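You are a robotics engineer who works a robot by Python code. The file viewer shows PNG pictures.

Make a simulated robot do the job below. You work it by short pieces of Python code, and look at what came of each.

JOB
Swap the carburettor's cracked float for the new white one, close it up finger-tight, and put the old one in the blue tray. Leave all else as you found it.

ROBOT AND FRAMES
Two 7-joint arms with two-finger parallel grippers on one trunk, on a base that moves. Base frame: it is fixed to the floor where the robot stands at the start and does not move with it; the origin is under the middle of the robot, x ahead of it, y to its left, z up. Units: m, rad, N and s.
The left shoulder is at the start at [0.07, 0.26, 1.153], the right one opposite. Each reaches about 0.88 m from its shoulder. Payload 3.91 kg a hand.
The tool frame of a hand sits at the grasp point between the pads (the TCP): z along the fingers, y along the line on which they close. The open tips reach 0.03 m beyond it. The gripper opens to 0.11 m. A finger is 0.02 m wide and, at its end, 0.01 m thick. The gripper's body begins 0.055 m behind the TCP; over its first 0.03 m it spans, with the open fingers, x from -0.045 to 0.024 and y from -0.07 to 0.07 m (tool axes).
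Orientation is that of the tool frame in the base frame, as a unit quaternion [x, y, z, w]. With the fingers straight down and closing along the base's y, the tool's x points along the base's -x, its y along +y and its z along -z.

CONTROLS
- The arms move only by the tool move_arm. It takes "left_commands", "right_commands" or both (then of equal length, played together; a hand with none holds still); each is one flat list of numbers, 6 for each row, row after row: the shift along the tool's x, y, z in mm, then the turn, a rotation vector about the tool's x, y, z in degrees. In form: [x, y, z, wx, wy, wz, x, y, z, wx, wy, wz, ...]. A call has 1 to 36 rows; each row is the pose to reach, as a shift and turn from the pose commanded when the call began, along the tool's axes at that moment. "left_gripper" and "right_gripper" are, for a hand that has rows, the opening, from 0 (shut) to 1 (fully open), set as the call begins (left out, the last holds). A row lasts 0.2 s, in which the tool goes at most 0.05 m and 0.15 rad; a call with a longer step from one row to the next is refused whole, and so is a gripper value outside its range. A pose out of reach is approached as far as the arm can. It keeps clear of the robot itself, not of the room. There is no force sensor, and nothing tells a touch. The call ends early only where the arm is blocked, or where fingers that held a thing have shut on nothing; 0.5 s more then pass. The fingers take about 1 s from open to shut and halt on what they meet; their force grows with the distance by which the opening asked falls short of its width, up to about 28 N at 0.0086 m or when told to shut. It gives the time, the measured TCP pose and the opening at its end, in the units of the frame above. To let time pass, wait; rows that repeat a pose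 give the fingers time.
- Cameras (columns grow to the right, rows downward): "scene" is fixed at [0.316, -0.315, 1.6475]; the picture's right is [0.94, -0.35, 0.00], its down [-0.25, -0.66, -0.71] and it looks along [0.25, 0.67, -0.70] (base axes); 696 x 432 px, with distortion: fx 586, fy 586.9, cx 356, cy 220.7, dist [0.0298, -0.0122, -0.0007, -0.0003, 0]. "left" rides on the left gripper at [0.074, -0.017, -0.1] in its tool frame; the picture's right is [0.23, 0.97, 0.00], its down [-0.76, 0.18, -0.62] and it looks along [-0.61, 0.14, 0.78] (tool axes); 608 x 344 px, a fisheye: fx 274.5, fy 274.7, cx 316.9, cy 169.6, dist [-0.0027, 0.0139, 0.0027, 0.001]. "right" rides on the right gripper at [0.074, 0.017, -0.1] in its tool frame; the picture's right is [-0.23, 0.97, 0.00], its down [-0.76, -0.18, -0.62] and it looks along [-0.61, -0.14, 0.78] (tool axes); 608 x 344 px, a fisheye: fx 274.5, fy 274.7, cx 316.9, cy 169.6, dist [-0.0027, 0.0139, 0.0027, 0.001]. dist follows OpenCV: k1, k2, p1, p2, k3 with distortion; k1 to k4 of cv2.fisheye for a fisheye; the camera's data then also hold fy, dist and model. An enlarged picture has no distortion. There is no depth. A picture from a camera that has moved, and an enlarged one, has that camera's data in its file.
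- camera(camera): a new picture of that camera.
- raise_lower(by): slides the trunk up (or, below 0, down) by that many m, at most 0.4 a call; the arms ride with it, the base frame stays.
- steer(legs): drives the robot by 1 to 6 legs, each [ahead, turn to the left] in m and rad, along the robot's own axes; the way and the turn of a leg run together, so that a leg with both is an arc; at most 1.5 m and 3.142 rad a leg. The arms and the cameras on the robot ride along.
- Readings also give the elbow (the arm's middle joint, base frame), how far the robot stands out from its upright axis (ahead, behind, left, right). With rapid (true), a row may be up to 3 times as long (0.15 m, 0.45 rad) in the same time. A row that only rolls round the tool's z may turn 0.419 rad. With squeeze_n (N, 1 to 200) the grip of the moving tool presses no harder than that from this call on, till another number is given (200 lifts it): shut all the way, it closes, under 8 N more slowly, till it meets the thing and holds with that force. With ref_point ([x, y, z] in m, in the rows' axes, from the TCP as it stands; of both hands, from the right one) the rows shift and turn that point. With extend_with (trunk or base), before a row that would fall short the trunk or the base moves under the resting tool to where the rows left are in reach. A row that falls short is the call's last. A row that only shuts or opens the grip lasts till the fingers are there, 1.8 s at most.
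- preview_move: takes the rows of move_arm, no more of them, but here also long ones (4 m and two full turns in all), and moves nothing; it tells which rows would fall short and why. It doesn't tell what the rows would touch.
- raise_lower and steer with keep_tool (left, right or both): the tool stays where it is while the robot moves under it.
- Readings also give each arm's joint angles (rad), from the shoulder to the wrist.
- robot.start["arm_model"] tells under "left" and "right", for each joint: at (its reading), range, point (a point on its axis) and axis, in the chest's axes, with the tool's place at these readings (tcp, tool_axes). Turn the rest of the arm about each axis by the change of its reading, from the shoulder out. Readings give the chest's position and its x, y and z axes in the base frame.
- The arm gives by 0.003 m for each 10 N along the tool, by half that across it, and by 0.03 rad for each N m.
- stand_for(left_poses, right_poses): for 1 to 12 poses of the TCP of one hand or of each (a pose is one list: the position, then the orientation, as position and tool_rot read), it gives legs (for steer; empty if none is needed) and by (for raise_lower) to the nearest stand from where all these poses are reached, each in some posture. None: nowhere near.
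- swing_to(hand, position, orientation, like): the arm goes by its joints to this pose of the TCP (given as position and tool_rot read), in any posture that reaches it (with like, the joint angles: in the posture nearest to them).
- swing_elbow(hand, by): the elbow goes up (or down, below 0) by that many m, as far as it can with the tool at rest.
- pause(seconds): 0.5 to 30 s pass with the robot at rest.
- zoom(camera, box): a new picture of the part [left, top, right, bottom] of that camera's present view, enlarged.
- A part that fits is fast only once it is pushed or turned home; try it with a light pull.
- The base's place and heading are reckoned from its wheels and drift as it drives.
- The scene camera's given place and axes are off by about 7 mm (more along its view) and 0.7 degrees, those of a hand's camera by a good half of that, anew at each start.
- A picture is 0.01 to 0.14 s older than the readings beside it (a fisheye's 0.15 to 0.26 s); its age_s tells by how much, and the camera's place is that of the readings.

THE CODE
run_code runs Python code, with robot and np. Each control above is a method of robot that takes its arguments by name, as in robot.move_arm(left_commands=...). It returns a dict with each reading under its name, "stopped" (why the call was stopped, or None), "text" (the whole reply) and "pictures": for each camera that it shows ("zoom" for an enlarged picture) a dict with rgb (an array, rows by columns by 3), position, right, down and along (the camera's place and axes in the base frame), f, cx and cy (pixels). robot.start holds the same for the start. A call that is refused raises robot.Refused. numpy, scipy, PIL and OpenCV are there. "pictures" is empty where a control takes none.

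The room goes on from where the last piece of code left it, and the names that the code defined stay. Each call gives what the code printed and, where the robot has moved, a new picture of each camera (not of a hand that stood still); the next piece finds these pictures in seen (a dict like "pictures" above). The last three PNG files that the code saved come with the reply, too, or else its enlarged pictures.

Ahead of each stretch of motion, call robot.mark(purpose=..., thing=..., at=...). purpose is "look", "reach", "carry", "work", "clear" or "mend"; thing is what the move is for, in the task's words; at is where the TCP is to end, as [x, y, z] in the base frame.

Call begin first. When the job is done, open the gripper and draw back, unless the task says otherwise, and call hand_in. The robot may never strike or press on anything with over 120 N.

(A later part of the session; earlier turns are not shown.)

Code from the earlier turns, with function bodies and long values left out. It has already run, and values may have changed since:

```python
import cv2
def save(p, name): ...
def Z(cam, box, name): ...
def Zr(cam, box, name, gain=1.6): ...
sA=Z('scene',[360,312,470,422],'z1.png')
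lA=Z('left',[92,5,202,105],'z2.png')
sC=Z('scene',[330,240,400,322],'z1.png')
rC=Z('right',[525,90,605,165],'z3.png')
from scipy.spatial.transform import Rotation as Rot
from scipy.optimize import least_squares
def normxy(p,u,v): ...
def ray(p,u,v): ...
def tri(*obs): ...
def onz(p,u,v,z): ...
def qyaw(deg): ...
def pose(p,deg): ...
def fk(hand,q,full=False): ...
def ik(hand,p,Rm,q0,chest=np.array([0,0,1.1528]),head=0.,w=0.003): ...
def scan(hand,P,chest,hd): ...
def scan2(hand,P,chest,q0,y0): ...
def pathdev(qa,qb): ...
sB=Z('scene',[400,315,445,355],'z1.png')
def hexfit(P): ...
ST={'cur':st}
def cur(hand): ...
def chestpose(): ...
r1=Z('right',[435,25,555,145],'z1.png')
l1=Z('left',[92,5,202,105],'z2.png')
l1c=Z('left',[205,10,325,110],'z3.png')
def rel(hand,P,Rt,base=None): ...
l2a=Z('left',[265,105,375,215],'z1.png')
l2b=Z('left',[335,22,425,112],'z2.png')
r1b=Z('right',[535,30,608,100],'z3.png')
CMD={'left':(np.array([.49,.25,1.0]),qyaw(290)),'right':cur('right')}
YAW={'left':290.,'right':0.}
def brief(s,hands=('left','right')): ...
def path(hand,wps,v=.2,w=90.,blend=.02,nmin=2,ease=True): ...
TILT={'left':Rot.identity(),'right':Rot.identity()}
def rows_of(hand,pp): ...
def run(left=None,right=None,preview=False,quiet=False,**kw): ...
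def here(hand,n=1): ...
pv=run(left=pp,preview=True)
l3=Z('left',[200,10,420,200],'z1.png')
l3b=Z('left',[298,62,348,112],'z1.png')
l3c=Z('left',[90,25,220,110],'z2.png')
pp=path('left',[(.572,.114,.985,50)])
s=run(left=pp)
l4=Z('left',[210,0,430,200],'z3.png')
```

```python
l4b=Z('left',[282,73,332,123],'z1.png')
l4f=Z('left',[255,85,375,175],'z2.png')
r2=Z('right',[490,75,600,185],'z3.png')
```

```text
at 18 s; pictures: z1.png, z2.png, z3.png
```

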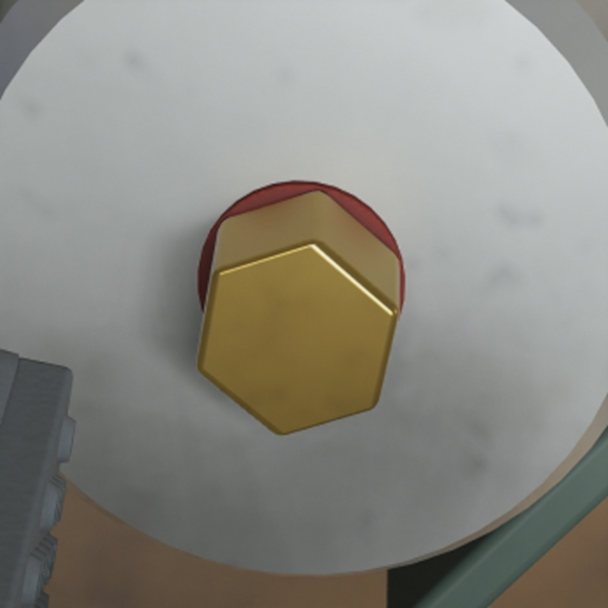

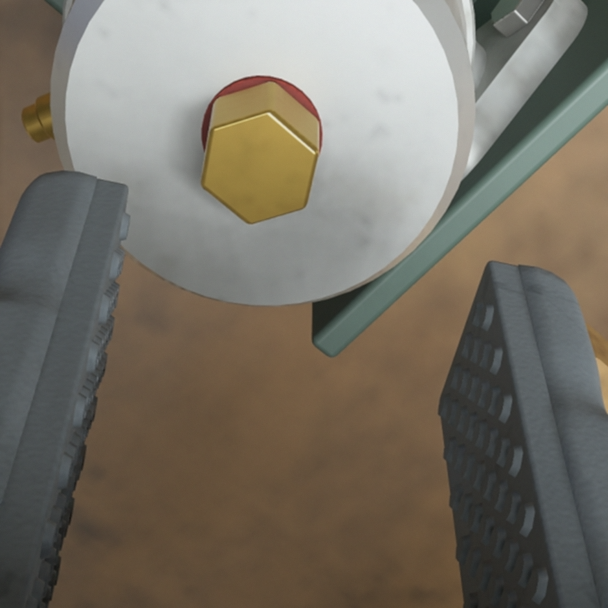

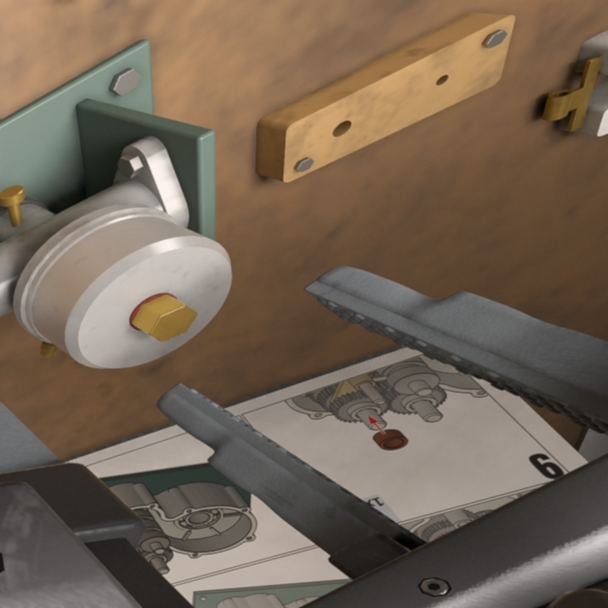

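```python
OBS=[]  # (cam, view id, picture, point, u, v)
def add(cam,view,p,**pts):
    for k,(u,v) in pts.items(): OBS.append((cam,view,p,k,u,v))
def cen(*a): return tuple(np.mean(np.array(a,float),0))
add('scene','s',sA,bolt=(376.5,74),NL=(186,192),NR=(377,377),FR=(501,268))
add('scene','s',sB,bolt=cen((289,180),(303,133),(357,125),(401,162),(388,208),(331,217)))
add('scene','s',sC,big=(402.5,338),small=(331,274),b1=(282,258),b2=(453.5,347.5))
add('left','l1',l1,bolt=(206,425),NL=(460,253),NR=(249,291),FL=(533,413),gear=(352,74))
add('left','l1',l1c,big=(151,307),small=(253.5,292),b1=(288,257.5),b2=(117,343))
add('left','l2',l2a,NL=(157.5,140),FL=(462,198.5),NR=(94,482))
add('left','l2',l2b,big=(230.5,449),small=(297.5,262),b1=(283.5,165),b2=(248.5,532))
add('left','l3',l3,FL=(167.5,157),FR=(428,61),gear=(291.5,424.5))
add('left','l3',l3b,bolt=cen((224,319),(320,289),(391,353),(369,440),(275,467),(204,405)))
add('left','l3',l3c,big=(497.5,353),small=(419,382),b1=(401,417),b2=(515,316))
add('left','l4',l4,NR=(244.5,50),gear=(566.5,122.5))
add('left','l4',l4b,bolt=cen((215,272),(315,243),(397,313),(375,407),(280,435),(198,369)))
add('right','r1',r1,bolt=(386,472),NL=(331,198),NR=(61,350),big=(576,251),b2=(534,292))
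add('right','r2',r2,bolt=(173,323),NL=(125.5,81),big=(342,128),small=(442,79.5),b2=(305,164.5),b1=(497,38))
TOBS=[]  # points fixed in the tool: (cam, picture, sx, sy, opening, u, v)
TOBS+=[('left',l4f,1,-1,.0381,128,184),('left',l4f,1,1,.0381,489,262),('left',l4f,-1,1,.0381,440,400)]
def camR(p):
    M=np.array([p['right'],p['down'],p['along']]).T;U,_,V=np.linalg.svd(M);return U@V
MOUNT={}
for h,sg in (('left',1),('right',-1)):
    p=robot.start['pictures'][h];Rt=Rot.from_quat(robot.start[h+'_tool_rot']).as_matrix()
    print(h,Rt.T@(p['position']-np.array(robot.start[h+'_position'])),(Rt.T@camR(p)).T)
p0,R0_=cur('left');print('now',R0_.inv().apply(l4['position']-p0),(R0_.as_matrix().T@camR(l4)).T)
MOUNT['left']=(R0_.inv().apply(l4['position']-p0),R0_.as_matrix().T@camR(l4))
p0,R0_=cur('right');print('now',R0_.inv().apply(r2['position']-p0),(R0_.as_matrix().T@camR(r2)).T)
MOUNT['right']=(R0_.inv().apply(r2['position']-p0),R0_.as_matrix().T@camR(r2))
CAL={c:np.zeros(6) for c in ('scene','left','right')};VIEW={};PT={}
def campose(cam,p,view=None,cal=None,vw=None):
    c=CAL[cam] if cal is None else cal
    R=camR(p);o=p['position']+R@c[:3];R=R@Rot.from_rotvec(c[3:]).as_matrix()
    if vw is None and view in VIEW: vw=VIEW[view]
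    if vw is not None: o=o+vw[:3];R=Rot.from_rotvec(vw[3:]).as_matrix()@R
    return o,R
def bundle(sp=.0004,sr=.0012,verbose=True):
    names=sorted({o[3] for o in OBS});views=sorted({o[1] for o in OBS if o[0]!='scene'});cams=['scene','left','right']
    X0=[PT[n] if n in PT else tri(*[(o[2],o[4],o[5]) for o in OBS if o[3]==n])[0] if len({o[1] for o in OBS if o[3]==n})>1 else onz(*[(o[2],o[4],o[5]) for o in OBS if o[3]==n][0],.82) for n in names]
    x0=np.r_[np.concatenate([CAL[c] for c in cams]),np.concatenate([VIEW.get(v,np.zeros(6)) for v in views]),np.ravel(X0),0,0,0]*1000
    def un(x):
        x=x/1000
        return dict(zip(cams,x[:18].reshape(3,6))),dict(zip(views,x[18:18+6*len(views)].reshape(-1,6))),dict(zip(names,x[18+6*len(views):-3].reshape(-1,3))),x[-3:]
    def f(x):
        C,V,P,F=un(x);r=[]
        for cam,view,p,n,u,v in OBS:
            o,R=campose(cam,p,None,C[cam],V.get(view));d=R.T@(P[n]-o)
            r+=list((d[:2]/d[2]-normxy(p,u,v))*p['f']/1.0)
        for cam,p,sx,sy,w,u,v in TOBS:
            o,R=MOUNT[cam];o=o+R@C[cam][:3];R=R@Rot.from_rotvec(C[cam][3:]).as_matrix()
            d=R.T@(np.array([sx*(.01+F[0]),sy*(w/2+F[1]),.03+F[2]])-o)
            r+=list((d[:2]/d[2]-normxy(p,u,v))*p['f']/2.5)
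        for c,k in zip(cams,(1,.55,.55)): r+=list(C[c][:3]/(.007*k))+list(C[c][3:]/(.012*k))
        for v in views: r+=list(V[v][:3]/sp)+list(V[v][3:]/sr)
        r+=list(F/.0015)+list((np.ravel([P[n] for n in names])-np.ravel(X0))/.1)
        return np.array(r)
    s=least_squares(f,x0,loss='soft_l1',f_scale=2)
    C,V,P,F=un(s.x);CAL.update(C);VIEW.update(V);PT.update(P)
    sd=np.sqrt(np.diag(np.linalg.inv(s.jac.T@s.jac)));Cs,Vs,Ps,Fs=un(sd*1000)
    if verbose:
        print('rms px',np.sqrt(np.mean(s.fun[:2*len(OBS)]**2)).round(2),'max',np.abs(s.fun[:2*len(OBS)]).max().round(2),'finger',F*1000,Fs,s.fun[2*len(OBS):2*len(OBS)+2*len(TOBS)].round(1))
        for c in cams: print(c,(C[c]*1000).round(2),Cs[c].round(2))
        for v in views: print(v,(V[v]*1000).round(2))
        for n in names: print(n,P[n],Ps[n].round(2))
bundle()
```

```text
left [ 0.0712 -0.0158 -0.0999] [[ 0.2274  0.9738  0.0038]
 [-0.7609  0.1802 -0.6233]
 [-0.6077  0.1389  0.7819]]
right [ 0.072   0.0162 -0.1017] [[-0.2268  0.9739  0.0011]
 [-0.7615 -0.1766 -0.6237]
 [-0.6072 -0.1424  0.7817]]
now [ 0.0735 -0.0179 -0.1011] [[ 0.2286  0.9735  0.0002]
 [-0.7614  0.1789 -0.6231]
 [-0.6066  0.1423  0.7822]]
now [ 0.0719  0.0159 -0.102 ] [[-0.2276  0.9738 -0.0022]
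 [-0.7618 -0.1794 -0.6224]
 [-0.6065 -0.14    0.7827]]
rms px 0.32 max 1.34 finger [-0.3825  1.1345  0.1627] [0.2053 0.2124 1.33  ] [ 0.3  0.4  0.2 -0.4  0.2  0. ]
scene [-5.94 -0.76 -9.12 -9.87 -0.76 -4.18] [2.38 2.92 3.3  2.86 2.42 3.28]
left [  3.67  -0.78  -0.78 -10.43  -4.98   1.42] [0.32 0.86 1.31 1.72 1.82 2.1 ]
right [ 4.88  0.25  1.35 -1.45 -3.63 -2.35] [1.48 1.46 1.76 3.52 3.47 2.63]
l1 [-0.14  0.06 -0.16  0.56  0.78 -0.27]
l2 [ 0.07 -0.09  0.15 -0.35 -0.3  -0.36]
l3 [-0.09  0.24  0.08  0.64  0.5   0.04]
l4 [ 0.16 -0.25 -0.08 -0.41 -0.56  0.11]
r1 [ 0.11 -0.23 -0.13 -0.1   0.05 -0.71]
r2 [-0.09  0.28  0.12 -0.05 -0.06  0.69]
FL [0.5873 0.1797 0.8109] [0.41 0.42 1.69]
FR [0.6256 0.0769 0.8121] [0.55 0.57 1.91]
NL [0.5199 0.1543 0.8106] [0.37 0.4  1.6 ]
NR [0.5587 0.052  0.8115] [0.48 0.51 1.69]
b1 [0.5364 0.3006 0.8187] [0.44 0.41 1.64]
b2 [0.5765 0.2452 0.819 ] [0.38 0.37 1.61]
big [0.5627 0.2561 0.817 ] [0.39 0.37 1.61]
bolt [0.5748 0.1093 0.93  ] [0.33 0.34 1.43]
gear [0.4621 0.1257 0.8182] [0.48 0.49 1.66]
small [0.5501 0.2897 0.8168] [0.43 0.4  1.64]
at 18 s; pictures: none, as the robot has not moved
```

```python
for nm,p,P,q in [('l0',lA,[0.5021, 0.3865, 1.1337],[0,1,.001,0]),('l1',l1,[0.4993, 0.3857, 1.1338],[.001,1,.001,0]),('l2',l2a,[0.4897, 0.2508, 0.9995],[.573,.82,0,0]),('l3',l3,[0.5724, 0.1149, 0.9993],[0.996, -0.087, 0.001, -0.001]),('l4',l4,ST['cur']['left_position'],ST['cur']['left_tool_rot'])]:
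    Rt=Rot.from_quat(q);d=p['position']-np.array(P)
    print(nm,p['position'],'tool',Rt.inv().apply(d)*1000,'world dev',(d-Rt.apply([.074,-.017,-.1]))*1000,'rot',np.degrees((Rot.from_matrix(camR(p)@MOUNT['left'][1].T)*Rt.inv()).as_rotvec()))
for p in (l3,l3b,l3c,l4,l4b,l4f,seen['left'],rC,r1,r1b,r2): print(p['position'],p['along'])
print(robot.camera(camera='left')['text'])
for h in ('left','right'):
    P,Rr=fk(h,ST['cur'][h+'_joint angles']);print(h,np.array(ST['cur']['chest position'])+np.array(ST['cur']['chest axes']).T@P,ST['cur'][h+'_position'])
```

```text
l0 [0.4309 0.3705 1.2336] tool [ 71.2    -15.8002 -99.9318] world dev [ 2.8     1.2    -0.0658] rot [-0.1994 -0.067  -0.0656]
l1 [0.4269 0.3676 1.2349] tool [  72.3639  -18.0425 -101.1361] world dev [ 1.6341 -1.0481  1.1341] rot [-0.0503 -0.0752 -0.0023]
l2 [0.4495 0.3131 1.0998] tool [  72.3235  -16.3292 -100.3   ] world dev [ 1.2063 -1.3437  0.3   ] rot [-0.1413  0.1057 -0.0785]
l3 [0.6472 0.1196 1.1009] tool [  73.037   -17.8173 -101.429 ] world dev [-0.8098  0.9693  1.429 ] rot [-0.1586  0.0034 -0.1348]
l4 [0.5384 0.0481 1.0865] tool [  73.4574  -17.9376 -101.1058] world dev [ 1.0655 -0.1888  1.107 ] rot [-0.  0. -0.]
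[0.6472 0.1196 1.1009] [-0.6206 -0.0342 -0.7835]
[0.6472 0.1196 1.1009] [-0.6206 -0.0342 -0.7835]
[0.6472 0.1196 1.1009] [-0.6206 -0.0342 -0.7835]
[0.5384 0.0481 1.0865] [ 0.2836  0.5537 -0.783 ]
[0.5384 0.0481 1.0865] [ 0.2836  0.5537 -0.783 ]
[0.5384 0.0481 1.0865] [ 0.2836  0.5537 -0.783 ]
[0.5384 0.0481 1.0865] [ 0.2836  0.5537 -0.783 ]
[ 0.2963 -0.0999  1.1457] [ 0.6072 -0.1424 -0.7817]
[ 0.4133 -0.1004  1.1462] [ 0.6073 -0.1423 -0.7817]
[ 0.4138 -0.1002  1.146 ] [ 0.6069 -0.1424 -0.782 ]
[ 0.4138 -0.1014  1.1453] [ 0.6062 -0.1412 -0.7827]
taken
left [0.5719 0.1145 0.9854] [0.5722, 0.1156, 0.9853]
right [ 0.4859 -0.118   1.0441] [0.4857, -0.1174, 1.0433]
at 18 s; pictures: none, as the robot has not moved
```

```python
def nomR(sg):
    M=np.array([[sg*.2277,.9737,0],[-.7614,sg*.178,-.6234],[-.607,sg*.142,.782]]).T;U,_,V=np.linalg.svd(M);return U@V
MOUNT={'left':(np.array([.0724,-.017,-.101]),nomR(1)),'right':(np.array([.0724,.017,-.101]),nomR(-1))}
def fuse(p,hand,poses):
    if 'raw' not in p: p['raw']=(p['position'].copy(),camR(p))
    mo,mR=MOUNT[hand];Rt=p['raw'][1]@mR.T
    Ps=[p['raw'][0]-Rt@mo]+[np.array(a) for a,b in poses];Rs=Rot.concatenate([Rot.from_matrix(Rt)]+[b for a,b in poses])
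    P=np.mean(Ps,0);Rm=Rs.mean().as_matrix()
    p['position']=P+Rm@mo;p['right'],p['down'],p['along']=(Rm@mR).T
Q=Rot.from_quat
for p in (l1,l1c): fuse(p,'left',[([0.4993, 0.3857, 1.1338],Q([.001,1,.001,0]))])
for p in (l2a,l2b): fuse(p,'left',[([0.4897, 0.2508, 0.9995],Q([.573,.82,0,0])),([.49,.25,1.],qyaw(290))])
for p in (l3,l3b,l3c): fuse(p,'left',[([0.5724, 0.1149, 0.9993],Q([0.996, -0.087, 0.001, -0.001])),([.572,.114,1.],qyaw(170))])
for p in (l4,l4b,l4f): fuse(p,'left',[cur('left'),CMD['left']])
fuse(r1,'right',[([0.4853, -0.1173, 1.0453],Q([.001,1,0,0])),([0.4858, -0.1172, 1.0451],Q([.001,1,0,0]))])
fuse(r2,'right',[cur('right'),([0.4858, -0.1172, 1.0433],Q([.001,1,0,0]))])
def Z(cam,box,name=None,usecmd=True):
    p=robot.zoom(camera=cam,box=[int(round(b)) for b in box])['pictures']['zoom'];p['cam']=cam
    if cam!='scene': fuse(p,cam,[cur(cam)]+([CMD[cam]] if usecmd else []));p['cmd']=CMD[cam]
    if name: save(p,name)
    return p
bundle(sp=.00035,sr=.001)
def toolpose(cam,p,view=None):
    o,R=campose(cam,p,view,cal=np.zeros(6));mo,mR=MOUNT[cam];Rt=R@mR.T
    return o-Rt@mo,Rt
def cray(cam,p,u,v,view=None):
    o,R=campose(cam,p,view);d=R@np.r_[normxy(p,u,v),1];return o,d/np.linalg.norm(d)
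def conz(cam,p,u,v,z,view=None):
    o,d=cray(cam,p,u,v,view);return o+d*(z-o[2])/d[2]
def ctri(*obs):
    A=np.zeros((3,3));b=np.zeros(3);rs=[]
    for ob in obs:
        o,d=cray(*ob);M=np.eye(3)-np.outer(d,d);A+=M;b+=M@o;rs.append((o,M))
    X=np.linalg.solve(A,b);return X,np.array([np.linalg.norm(M@(X-o))*1000 for o,M in rs]).round(2)
def proj(cam,p,X,view=None):
    o,R=campose(cam,p,view);d=(np.atleast_2d(X)-o)@R;xy=d[:,:2]/d[:,2:]
    if p.get('model')=='fisheye':
        K=np.array([[p['f'],0,p['cx']],[0,p['fy'],p['cy']],[0,0,1.]]);return cv2.fisheye.distortPoints(xy[None],K,np.array(p['dist'],float))[0]
    return xy*p['f']+[p['cx'],p['cy']]
print('tool',toolpose('left',l4,'l4'))
zb=PT['bolt'][2]
print(hexfit([conz('left',l4b,u,v,zb,'l4') for u,v in [(215,272),(315,243),(397,313),(375,407),(280,435),(198,369)]]))
top=conz('left',l4b,315,243,zb,'l4')
for dz in (.009,.010,.011,.012,.013): print(dz,proj('left',l4b,top-[0,0,dz],'l4'))
top=conz('scene',sB,331,217,zb)
for dz in (.009,.010,.011,.012,.013): print(dz,proj('scene',sB,top-[0,0,dz]))
```

```text
rms px 0.29 max 0.99 finger [-0.4889  0.9372 -0.0926] [0.2016 0.2035 1.3278] [ 0.   0.3  0.  -0.4  0.   0. ]
scene [-4.85  0.02 -9.48 -9.77 -2.22 -4.1 ] [2.29 2.86 3.17 2.79 2.29 3.18]
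left [ 2.99 -1.7  -0.2  -9.71 -4.24  0.42] [0.3  0.86 1.28 1.62 1.65 1.92]
right [ 3.88  0.25  2.11 -0.21 -1.8  -2.69] [1.41 1.43 1.73 3.46 3.31 2.49]
l1 [-0.09  0.1  -0.05  0.44  0.41 -0.15]
l2 [ 0.14 -0.18  0.04 -0.39 -0.35 -0.06]
l3 [ 0.03  0.17  0.06  0.48  0.19 -0.08]
l4 [-0.09 -0.1  -0.05 -0.26 -0.06  0.17]
r1 [ 0.02 -0.21 -0.23 -0.58  0.24 -0.42]
r2 [-0.01  0.24  0.21  0.51 -0.23  0.44]
FL [0.587  0.1798 0.8098] [0.38 0.39 1.65]
FR [0.6256 0.077  0.8105] [0.51 0.52 1.88]
NL [0.5196 0.1543 0.8095] [0.34 0.36 1.57]
NR [0.5585 0.052  0.8102] [0.44 0.46 1.65]
b1 [0.5359 0.3007 0.8175] [0.39 0.37 1.6 ]
b2 [0.5761 0.2453 0.8179] [0.34 0.33 1.57]
big [0.5623 0.2562 0.8159] [0.34 0.33 1.58]
bolt [0.5747 0.1092 0.9288] [0.29 0.29 1.41]
gear [0.4618 0.1255 0.8169] [0.44 0.45 1.63]
small [0.5497 0.2898 0.8156] [0.38 0.36 1.6 ]
tool (array([0.572 , 0.1145, 0.9852]), array([[-0.6442, -0.7648,  0.0006],
       [-0.7648,  0.6442, -0.0016],
       [ 0.0008, -0.0015, -1.    ]]))
(array([0.5747, 0.1093]), np.float64(-9.464387371745662), array([7.8561, 7.6685, 7.7138, 7.7941, 7.7334, 7.7255]))
0.009 [[318.6231 194.9094]]
0.01 [[319.0073 189.8097]]
0.011 [[319.3881 184.7563]]
0.012 [[319.7653 179.7487]]
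0.013 [[320.1392 174.7861]]
0.009 [[325.6877 254.8211]]
0.01 [[325.1023 258.9891]]
0.011 [[324.5178 263.1502]]
0.012 [[323.9343 267.3045]]
0.013 [[323.3518 271.452 ]]
at 18 s; pictures: none, as the robot has not moved
```

```python
BX,BY=.5747,.1089
robot.mark(purpose='reach',thing='carburettor bowl bolt',at=[BX,BY,.951])
s=run(left=path('left',[(BX,BY,.968,50.5),(BX,BY,.951,50.5)],v=.06))
s=run(left=here('left'),left_gripper=0.0)
l5=Z('left',[255,60,375,175],'z1.png')
r3=Z('right',[495,85,575,165],'z2.png')
```

```text
left pos [0.5754, 0.1104, 0.9513] err mm [0.7 1.5 0.3] rot err deg [-0.21 -0.1   0.07] w 0.0381 q [2.101, 0.22, -2.115, 2.018, -0.981, 0.297, -2.086]
t 19.0 stopped None chest [0.1181, -0.0008, 1.1522]
left pos [0.5754, 0.1104, 0.9511] err mm [0.7 1.5 0.1] rot err deg [-0.15  0.05  0.07] w 0.013 q [2.101, 0.22, -2.115, 2.016, -0.981, 0.297, -2.087]
t 19.7 stopped None chest [0.118, -0.0008, 1.1522]
at 20 s; pictures: scene, left, z1.png, z2.png
```

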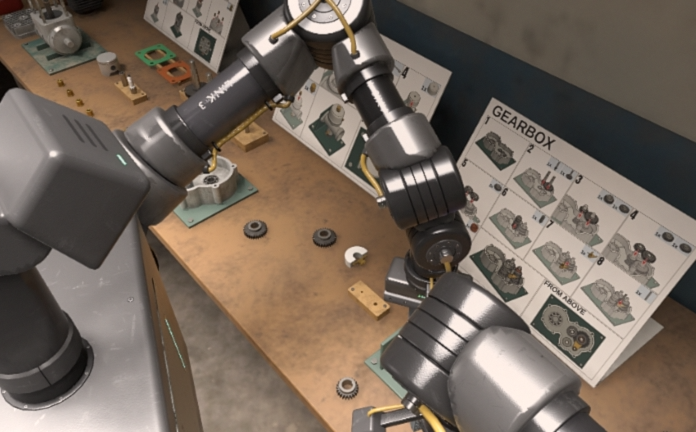

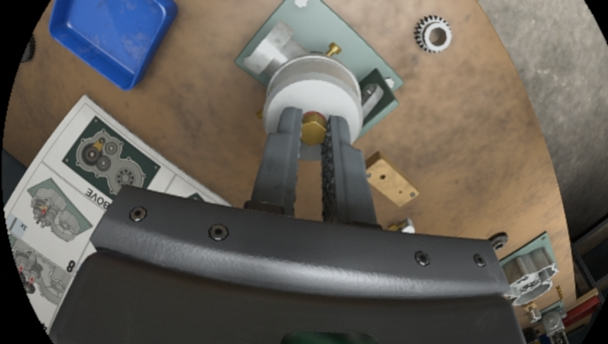

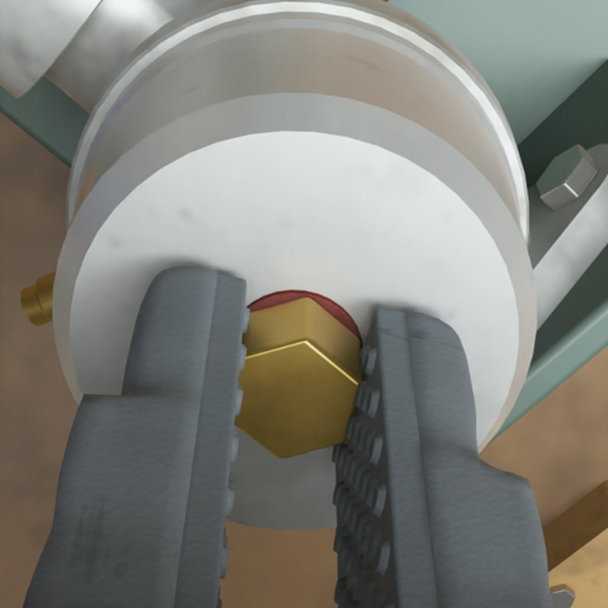

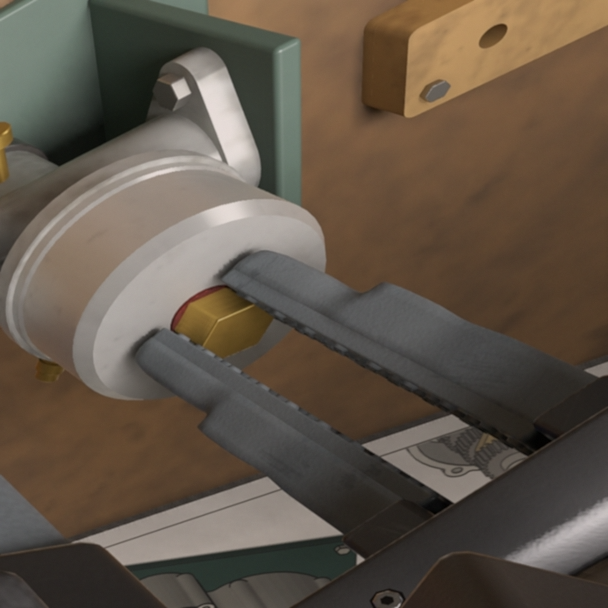

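```python
def tray_(cam,p,u,v):
    o,R=MOUNT[cam];o=o+R@CAL[cam][:3];R=R@Rot.from_rotvec(CAL[cam][3:]).as_matrix()
    d=R@np.r_[normxy(p,u,v),1];return o,d/np.linalg.norm(d)
def intool(cam,p,u,v,val,axis=2):
    o,d=tray_(cam,p,u,v);return o+d*(val-o[axis])/d[axis]
print(intool('left',l5,306,340,.0222)*1000,intool('left',l5,283,458,.0222)*1000)
def roll(hand,to,w=110):
    return path(hand,[tuple(CMD[hand][0])+(to,)],w=w)
print(ST['cur']['text'])
pp=roll('left',335,w=90)
pv=run(left=pp,preview=True)
if 'short' not in pv['text']:
    robot.mark(purpose='work',thing='carburettor bowl bolt (unscrew)',at=[BX,BY,.951])
    s=run(left=pp)
    l6=Z('left',[255,60,375,175],'z1.png')
    r4=Z('right',[495,85,575,165],'z2.png')
```

```text
[ 7.9121 -0.2784 22.2   ] [-7.4593  0.5196 22.2   ]
time: 19.7
left_position: [0.5754, 0.1104, 0.9511]
left_tool_rot: [-0.427, 0.904, -0.001, -0.001]
left_gripper_width: 0.013
left_joint angles: [2.101, 0.22, -2.115, 2.016, -0.981, 0.297, -2.087]
left_elbow: [0.5203, 0.3159, 1.3297]
right_position: [0.4857, -0.1173, 1.0433]
right_tool_rot: [0.001, 1.0, 0.0, 0.0]
right_gripper_width: 0.1101
right_joint angles: [2.011, 0.339, -1.471, 2.307, -1.459, 0.469, -2.697]
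right_elbow: [0.5145, -0.3554, 1.3114]
left joints allow a turn about the tool's z of: [0.873, -5.061]
trunk travel left (down, up): [-0.663, 0.277]
robot x, y, heading: [0.1166, -0.0017, -0.001]
stands out: [0.516, 0.284, 0.39, 0.426]
chest position: [0.118, -0.0008, 1.1522]
chest axes: [[1.0, -0.0015, -0.0001], [0.0015, 1.0, 0.0], [0.0001, 0.0, 1.0]]
18 rows: left hand would fall short: row 12, 13, 14, 15, 16, 17, 18 (row 12: joint 3, 7 at its end (1 is at the shoulder); short by 0.002 m and 1.815 rad; another posture of the arm reaches the last pose; with extend_with the robot looks for a place from which the rows are in reach)
at 20 s; pictures: scene
```

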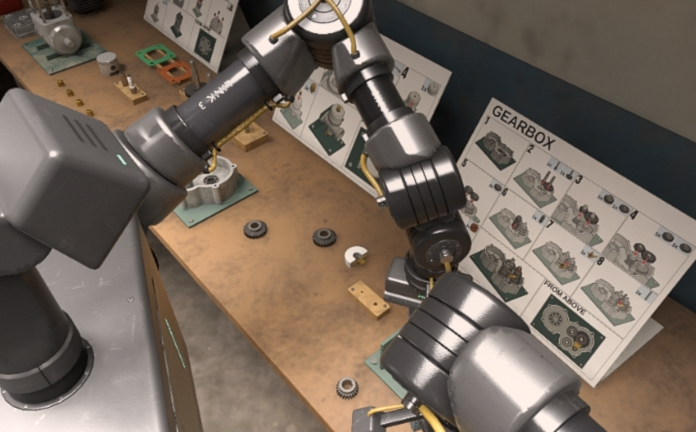

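```python
def rows_of(hand,pp):
    out=[];prev=np.zeros(3)
    for r in pp:
        a=np.array(rel(hand,r[:3],TILT[hand]*qyaw(r[3]),CMD[hand]));n=np.linalg.norm(a[3:])
        if n>1e-6:
            alt=a[3:]*(n-360)/n
            if np.linalg.norm(alt-prev)<np.linalg.norm(a[3:]-prev): a[3:]=alt
        prev=a[3:].copy();out+=[float(x) for x in a.round(4)]
    return out
pv=run(left=pp,preview=True)
if 'short' not in pv['text']:
    robot.mark(purpose='work',thing='carburettor bowl bolt (unscrew)',at=[BX,BY,.951])
    s=run(left=pp)
    l6=Z('left',[255,60,375,175],'z1.png')
    r4=Z('right',[495,85,575,165],'z2.png')
```

```text
18 rows: every row is in reach
left pos [0.5751, 0.1089, 0.9514] err mm [0.4 0.  0.4] rot err deg [ 0.09 -0.14  0.18] w 0.013 q [1.979, 0.272, -1.916, 2.005, -1.199, 0.257, 2.85]
t 23.7 stopped None chest [0.1166, 0.0012, 1.1531]
at 24 s; pictures: scene, left, z1.png, z2.png
```

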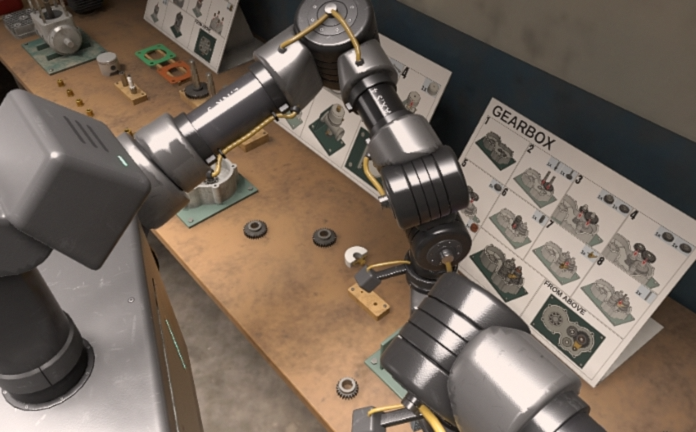

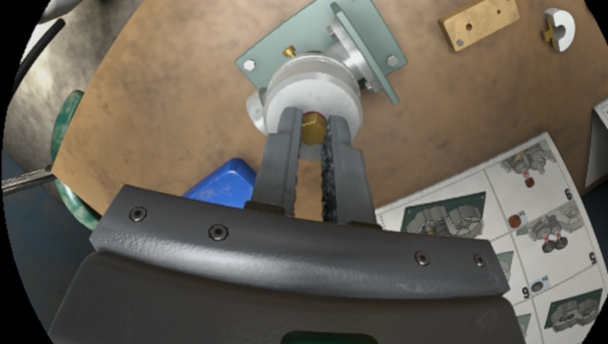

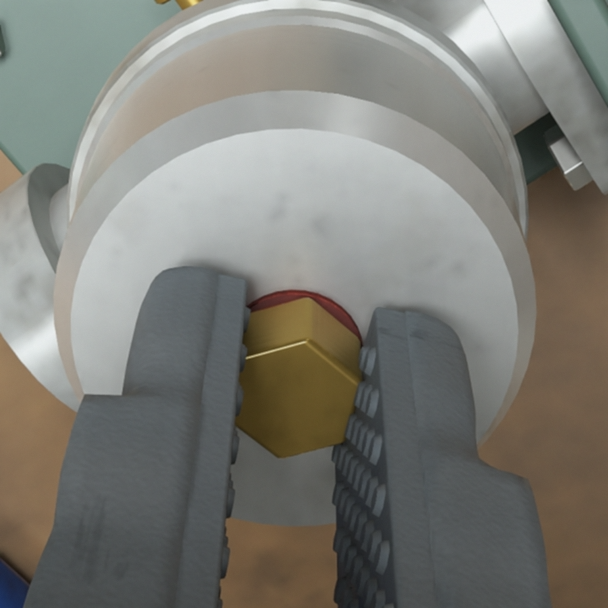

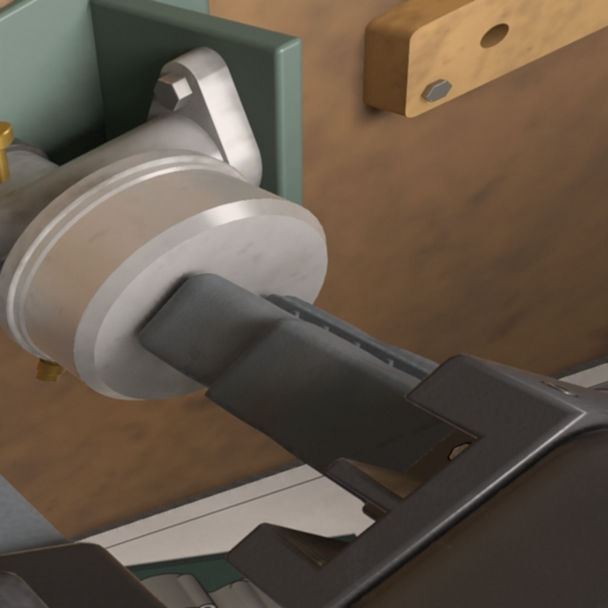

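```python
TURN=284.5
s=run(left=here('left'),left_gripper=0.24,quiet=True);print(s['left_gripper_width'])
s=run(left=roll('left',35))
r5=Z('right',[495,85,575,165],'z2.png')
l7=Z('left',[255,60,375,175],'z1.png')
```

```text
0.0269
left pos [0.5756, 0.1094, 0.9505] err mm [ 0.9  0.5 -0.5] rot err deg [-0.18 -0.18 -0.09] w 0.0269 q [2.168, 0.176, -2.218, 2.025, -0.859, 0.314, -2.334]
t 28.0 stopped None chest [0.1165, 0.0012, 1.1536]
at 28 s; pictures: scene, left, z2.png, z1.png
```

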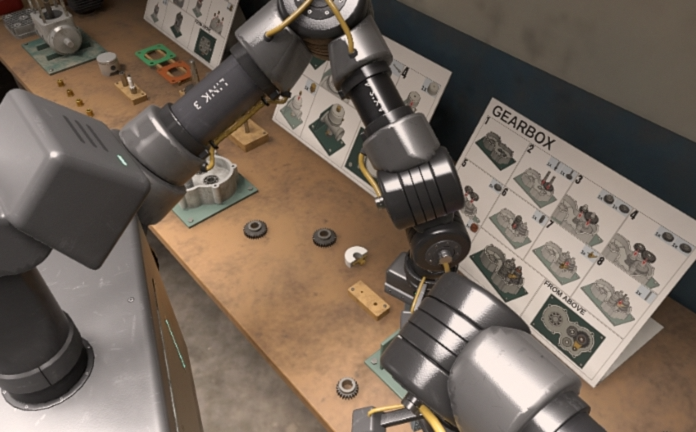

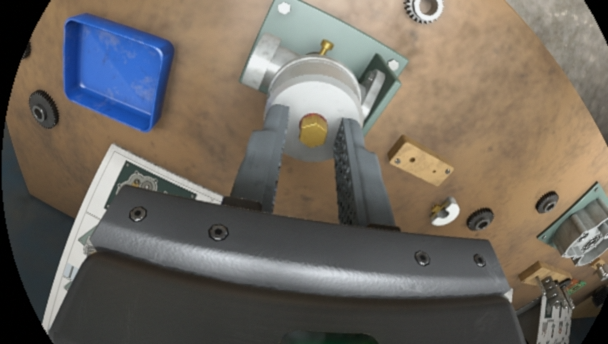

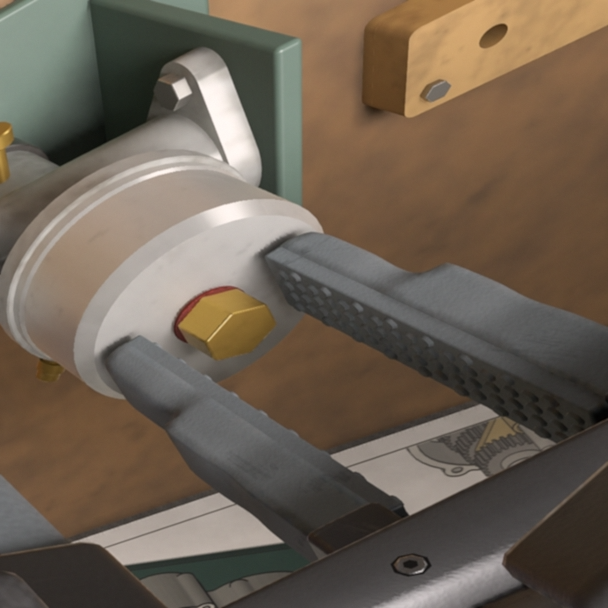

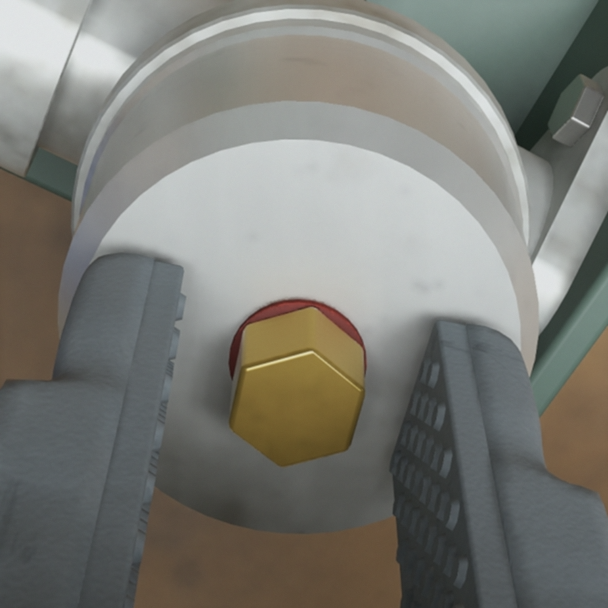

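```python
s=run(left=here('left'),left_gripper=0.0,quiet=True);print(s['left_gripper_width'])
def stroke(hand,z,to,w=110):
    P=CMD[hand][0];pp=roll(hand,to,w);pp[:,2]=z
    return np.vstack([[P[0],P[1],z,YAW[hand]],pp])
s=run(left=stroke('left',.9535,335));TURN+=300
l8=Z('left',[255,60,375,175],'z1.png')
r6=Z('right',[495,85,575,165],'z2.png')
```

```text
0.013
left pos [0.5755, 0.1095, 0.9523] err mm [ 0.8  0.6 -1.2] rot err deg [ 0.09 -0.14  0.04] w 0.013 q [1.946, 0.281, -1.871, 2.0, -1.248, 0.246, 2.841]
t 32.6 stopped None chest [0.1176, 0.0002, 1.1527]
at 33 s; pictures: scene, left, z1.png, z2.png
```

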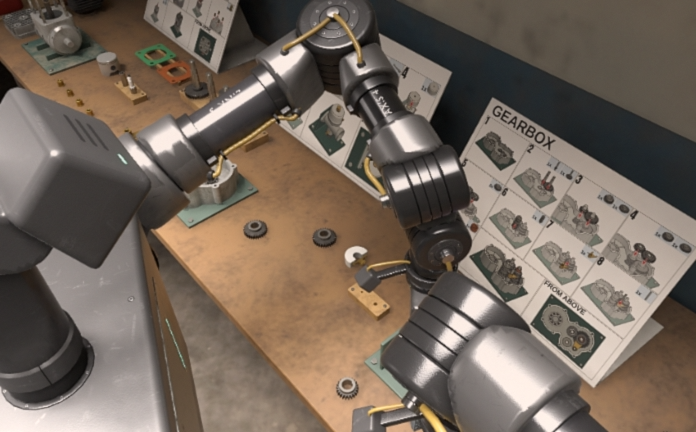

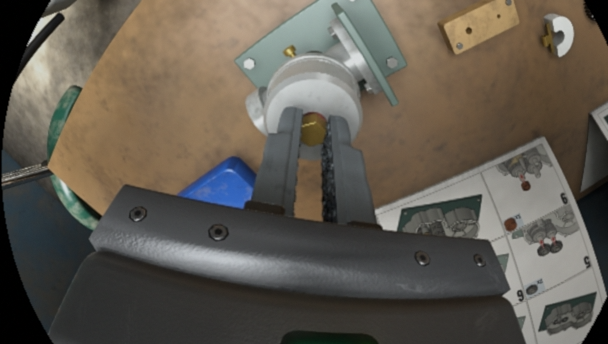

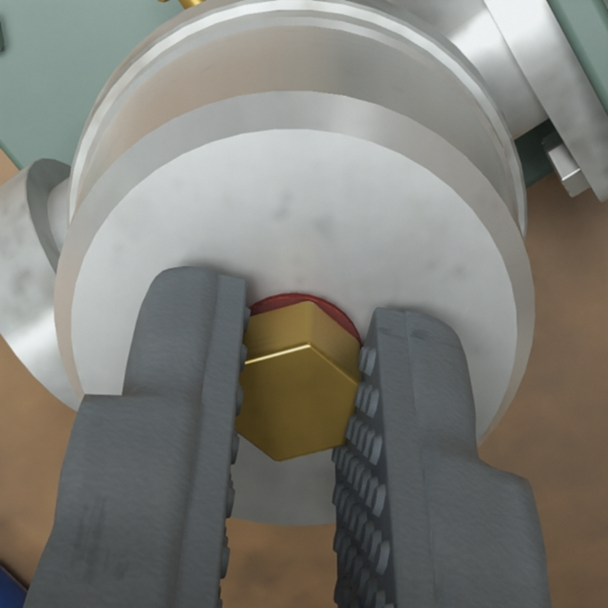

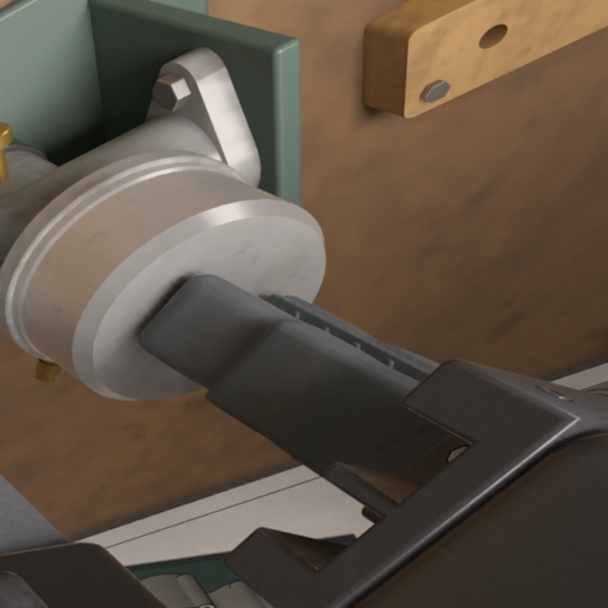

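```python
s=run(left=here('left'),left_gripper=0.24,quiet=True)
s=run(left=stroke('left',.9528,35))
r7=Z('right',[495,85,575,165],'z3.png')
s=run(left=here('left'),left_gripper=0.0,quiet=True);print(s['left_gripper_width'])
s=run(left=stroke('left',.9562,335));TURN+=300
l9=Z('left',[255,60,375,175],'z1.png')
r8=Z('right',[495,85,575,165],'z2.png')
```

```text
left pos [0.5737, 0.1085, 0.9517] err mm [-1.  -0.4 -1.1] rot err deg [-0.15 -0.29 -0.09] w 0.027 q [2.164, 0.182, -2.204, 2.03, -0.873, 0.312, -2.33]
t 37.2 stopped None chest [0.1172, -0.0002, 1.1526]
0.0129
left pos [0.5744, 0.1091, 0.9542] err mm [-0.3  0.2 -2. ] rot err deg [ 0.27  0.17 -0.07] w 0.0129 q [1.941, 0.281, -1.859, 1.995, -1.265, 0.255, 2.836]
t 41.5 stopped None chest [0.1172, -0.0005, 1.153]
at 41 s; pictures: scene, z3.png, z1.png, z2.png
```

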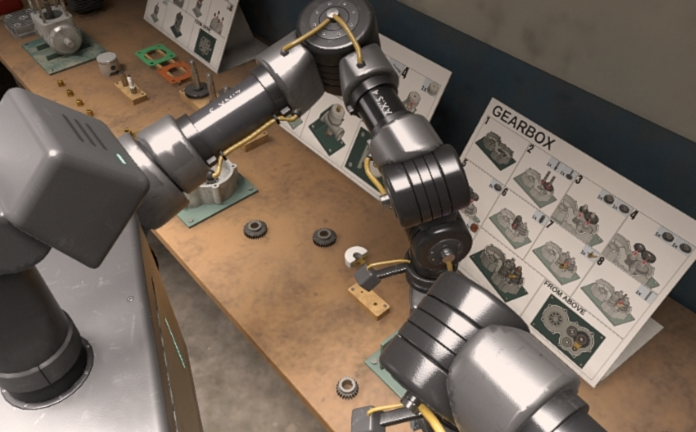

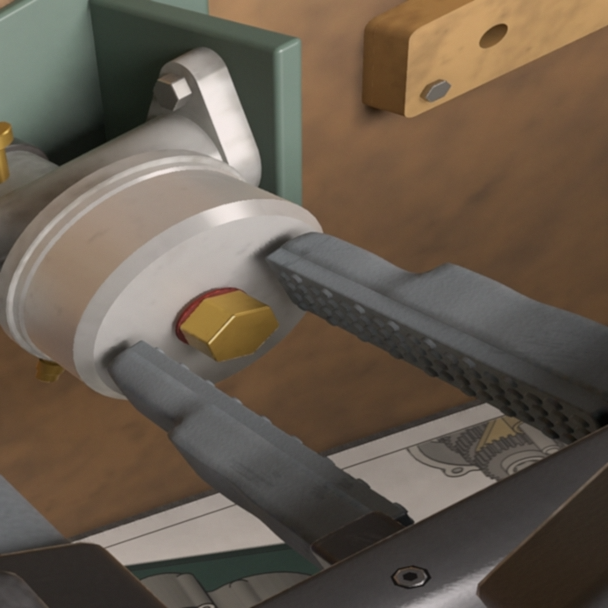

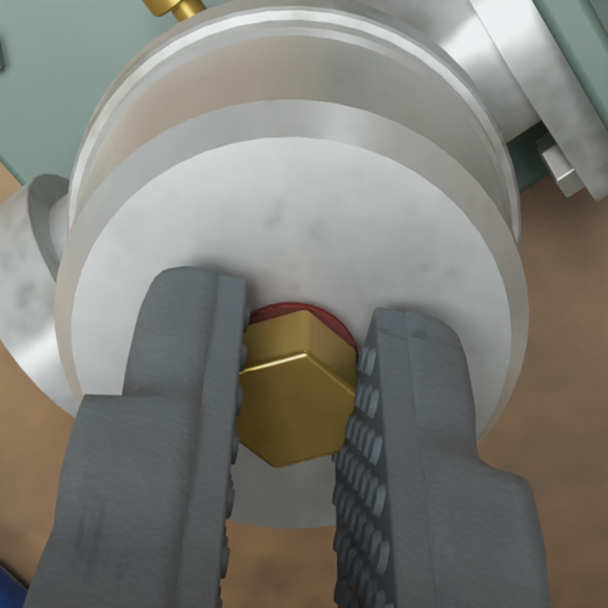

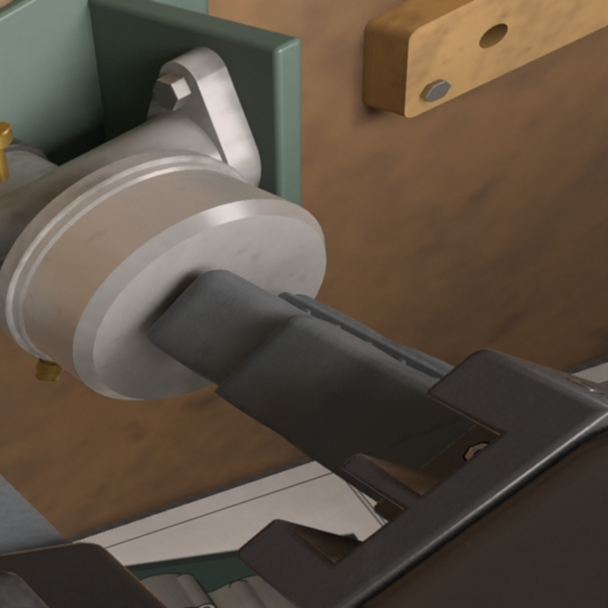

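```python
print(proj('right',r7,[PT['bolt'],PT['bolt']+[0,0,.001]]))
s=run(left=here('left'),left_gripper=0.24,quiet=True)
s=run(left=stroke('left',.9535,35))
r9=Z('right',[495,85,575,165],'z3.png')
s=run(left=here('left'),left_gripper=0.0,quiet=True);print(s['left_gripper_width'])
s=run(left=stroke('left',.9572,335));TURN+=300
l10=Z('left',[255,60,375,175],'z1.png')
r10=Z('right',[495,85,575,165],'z2.png')
```

```text
[[239.2229 330.5614]
 [242.3845 332.3946]]
left pos [0.5753, 0.1081, 0.9529] err mm [ 0.6 -0.8 -0.6] rot err deg [ 0.22  0.07 -0.2 ] w 0.027 q [2.161, 0.178, -2.203, 2.018, -0.88, 0.325, -2.337]
t 46.1 stopped None chest [0.119, -0.0005, 1.1541]
0.013
left pos [0.5742, 0.11, 0.954] err mm [-0.5  1.1 -3.2] rot err deg [0.16 0.2  0.18] w 0.013 q [1.948, 0.281, -1.861, 1.997, -1.262, 0.26, 2.838]
t 50.7 stopped None chest [0.1178, 0.0002, 1.153]
at 51 s; pictures: scene, z3.png, z1.png, z2.png
```

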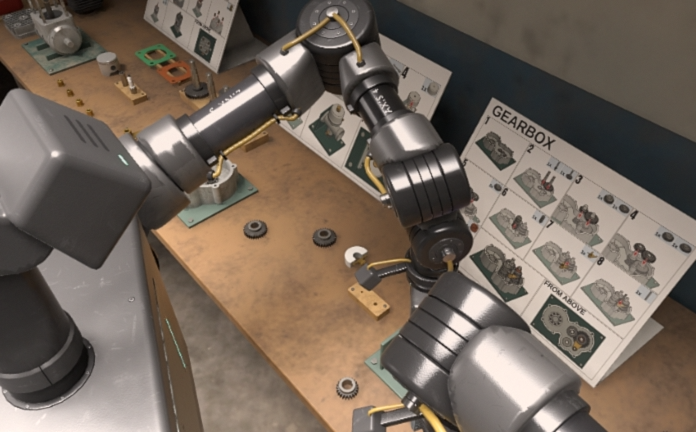

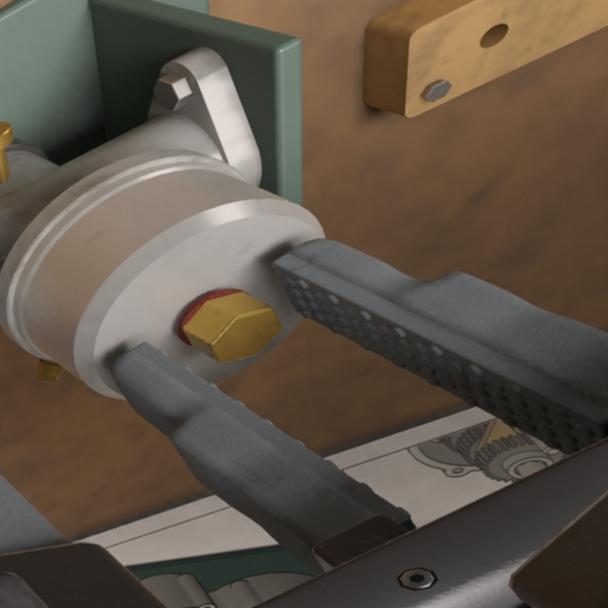

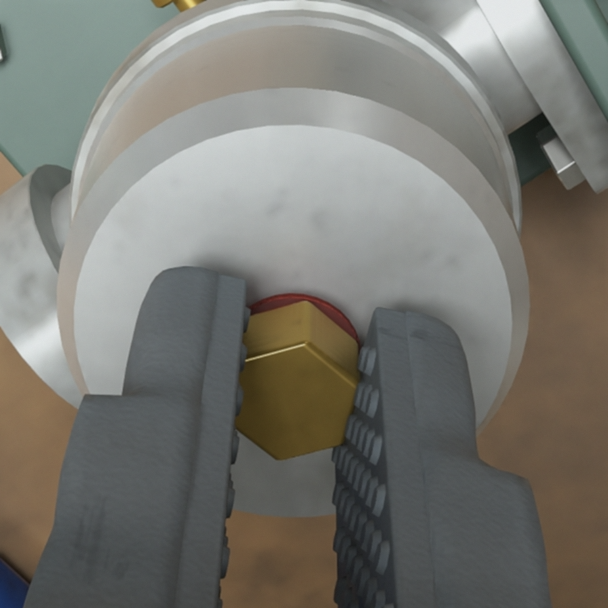

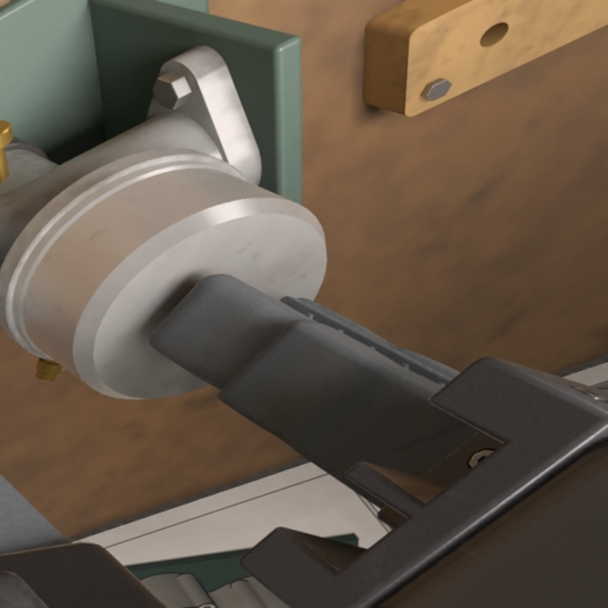

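```python
s=run(left=here('left'),left_gripper=0.24,quiet=True)
s=run(left=stroke('left',.9543,35))
r11=Z('right',[495,85,575,165],'z3.png')
s=run(left=here('left'),left_gripper=0.0,quiet=True);print(s['left_gripper_width'])
s=run(left=stroke('left',.958,335));TURN+=300
l11=Z('left',[255,60,375,175],'z1.png')
r12=Z('right',[495,85,575,165],'z2.png')
```

```text
left pos [0.5743, 0.1091, 0.9528] err mm [-0.4  0.2 -1.5] rot err deg [-0.18 -0.18 -0.09] w 0.0268 q [2.173, 0.178, -2.218, 2.026, -0.859, 0.319, -2.334]
t 55.3 stopped None chest [0.1175, -0.0016, 1.1532]
0.013
left pos [0.5751, 0.1099, 0.9564] err mm [ 0.4  1.  -1.6] rot err deg [-0.14 -0.09 -0.07] w 0.013 q [1.955, 0.284, -1.862, 2.0, -1.253, 0.258, 2.836]
t 61.4 stopped None chest [0.1178, -0.0014, 1.1535]
at 61 s; pictures: scene, z3.png, z1.png, z2.png
```

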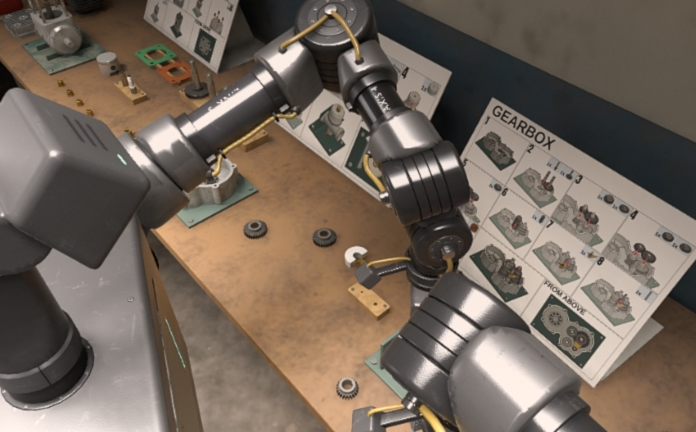

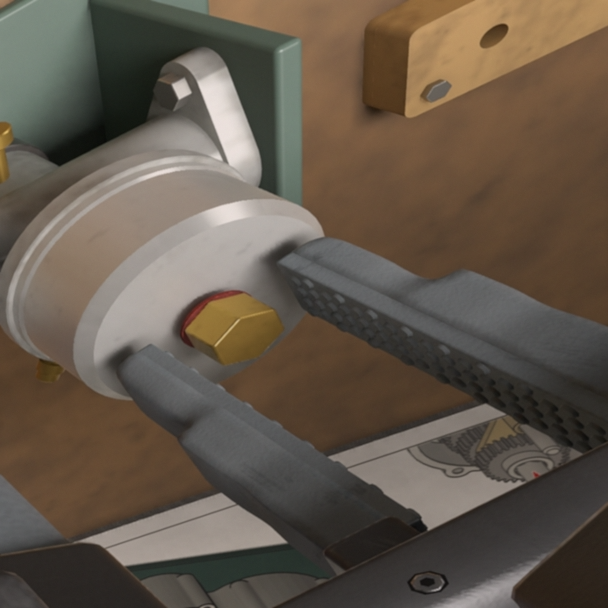

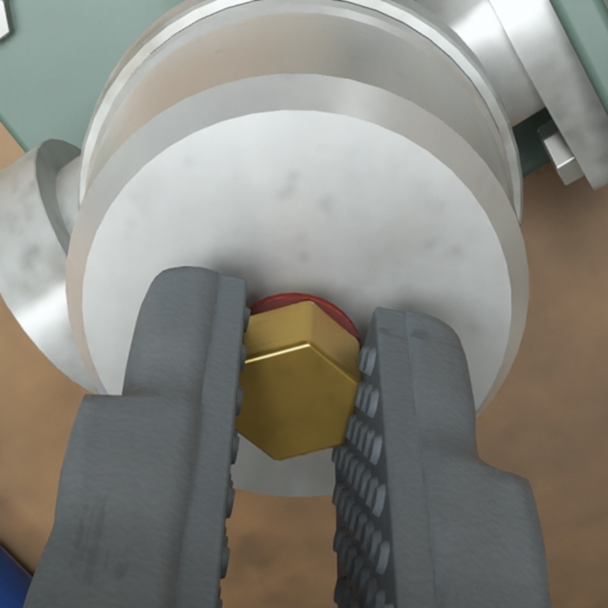

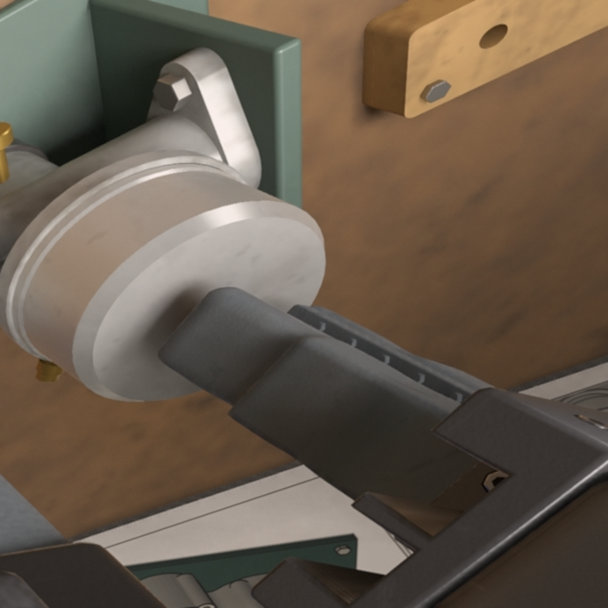

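```python
HB=PT['big'].copy()
robot.mark(purpose='carry',thing='carburettor bowl bolt',at=[HB[0],HB[1],.85])
s=run(left=path('left',[(BX,BY,.965,335)],v=.04))
if s['left_position'][2]>.9625 and s['left_gripper_width']>.012:
    s=run(left=path('left',[(BX,BY,.995,335)],v=.1))
l12=Z('left',[255,60,375,175],'z1.png')
r13=Z('right',[495,85,575,165],'z2.png')
```

```text
left pos [0.5737, 0.1092, 0.9645] err mm [-1.   0.3 -0.5] rot err deg [-0.05 -0.22 -0.07] w 0.013 q [1.995, 0.279, -1.888, 2.005, -1.223, 0.284, 2.845]
t 62.2 stopped None chest [0.1176, -0.0016, 1.1527]
left pos [0.5764, 0.109, 0.995] err mm [1.7 0.1 0. ] rot err deg [-0.16 -0.2  -0.07] w 0.013 q [2.046, 0.288, -1.855, 1.991, -1.251, 0.353, 2.831]
t 63.3 stopped None chest [0.1176, -0.0014, 1.1527]
at 63 s; pictures: scene, left, z1.png, z2.png
```

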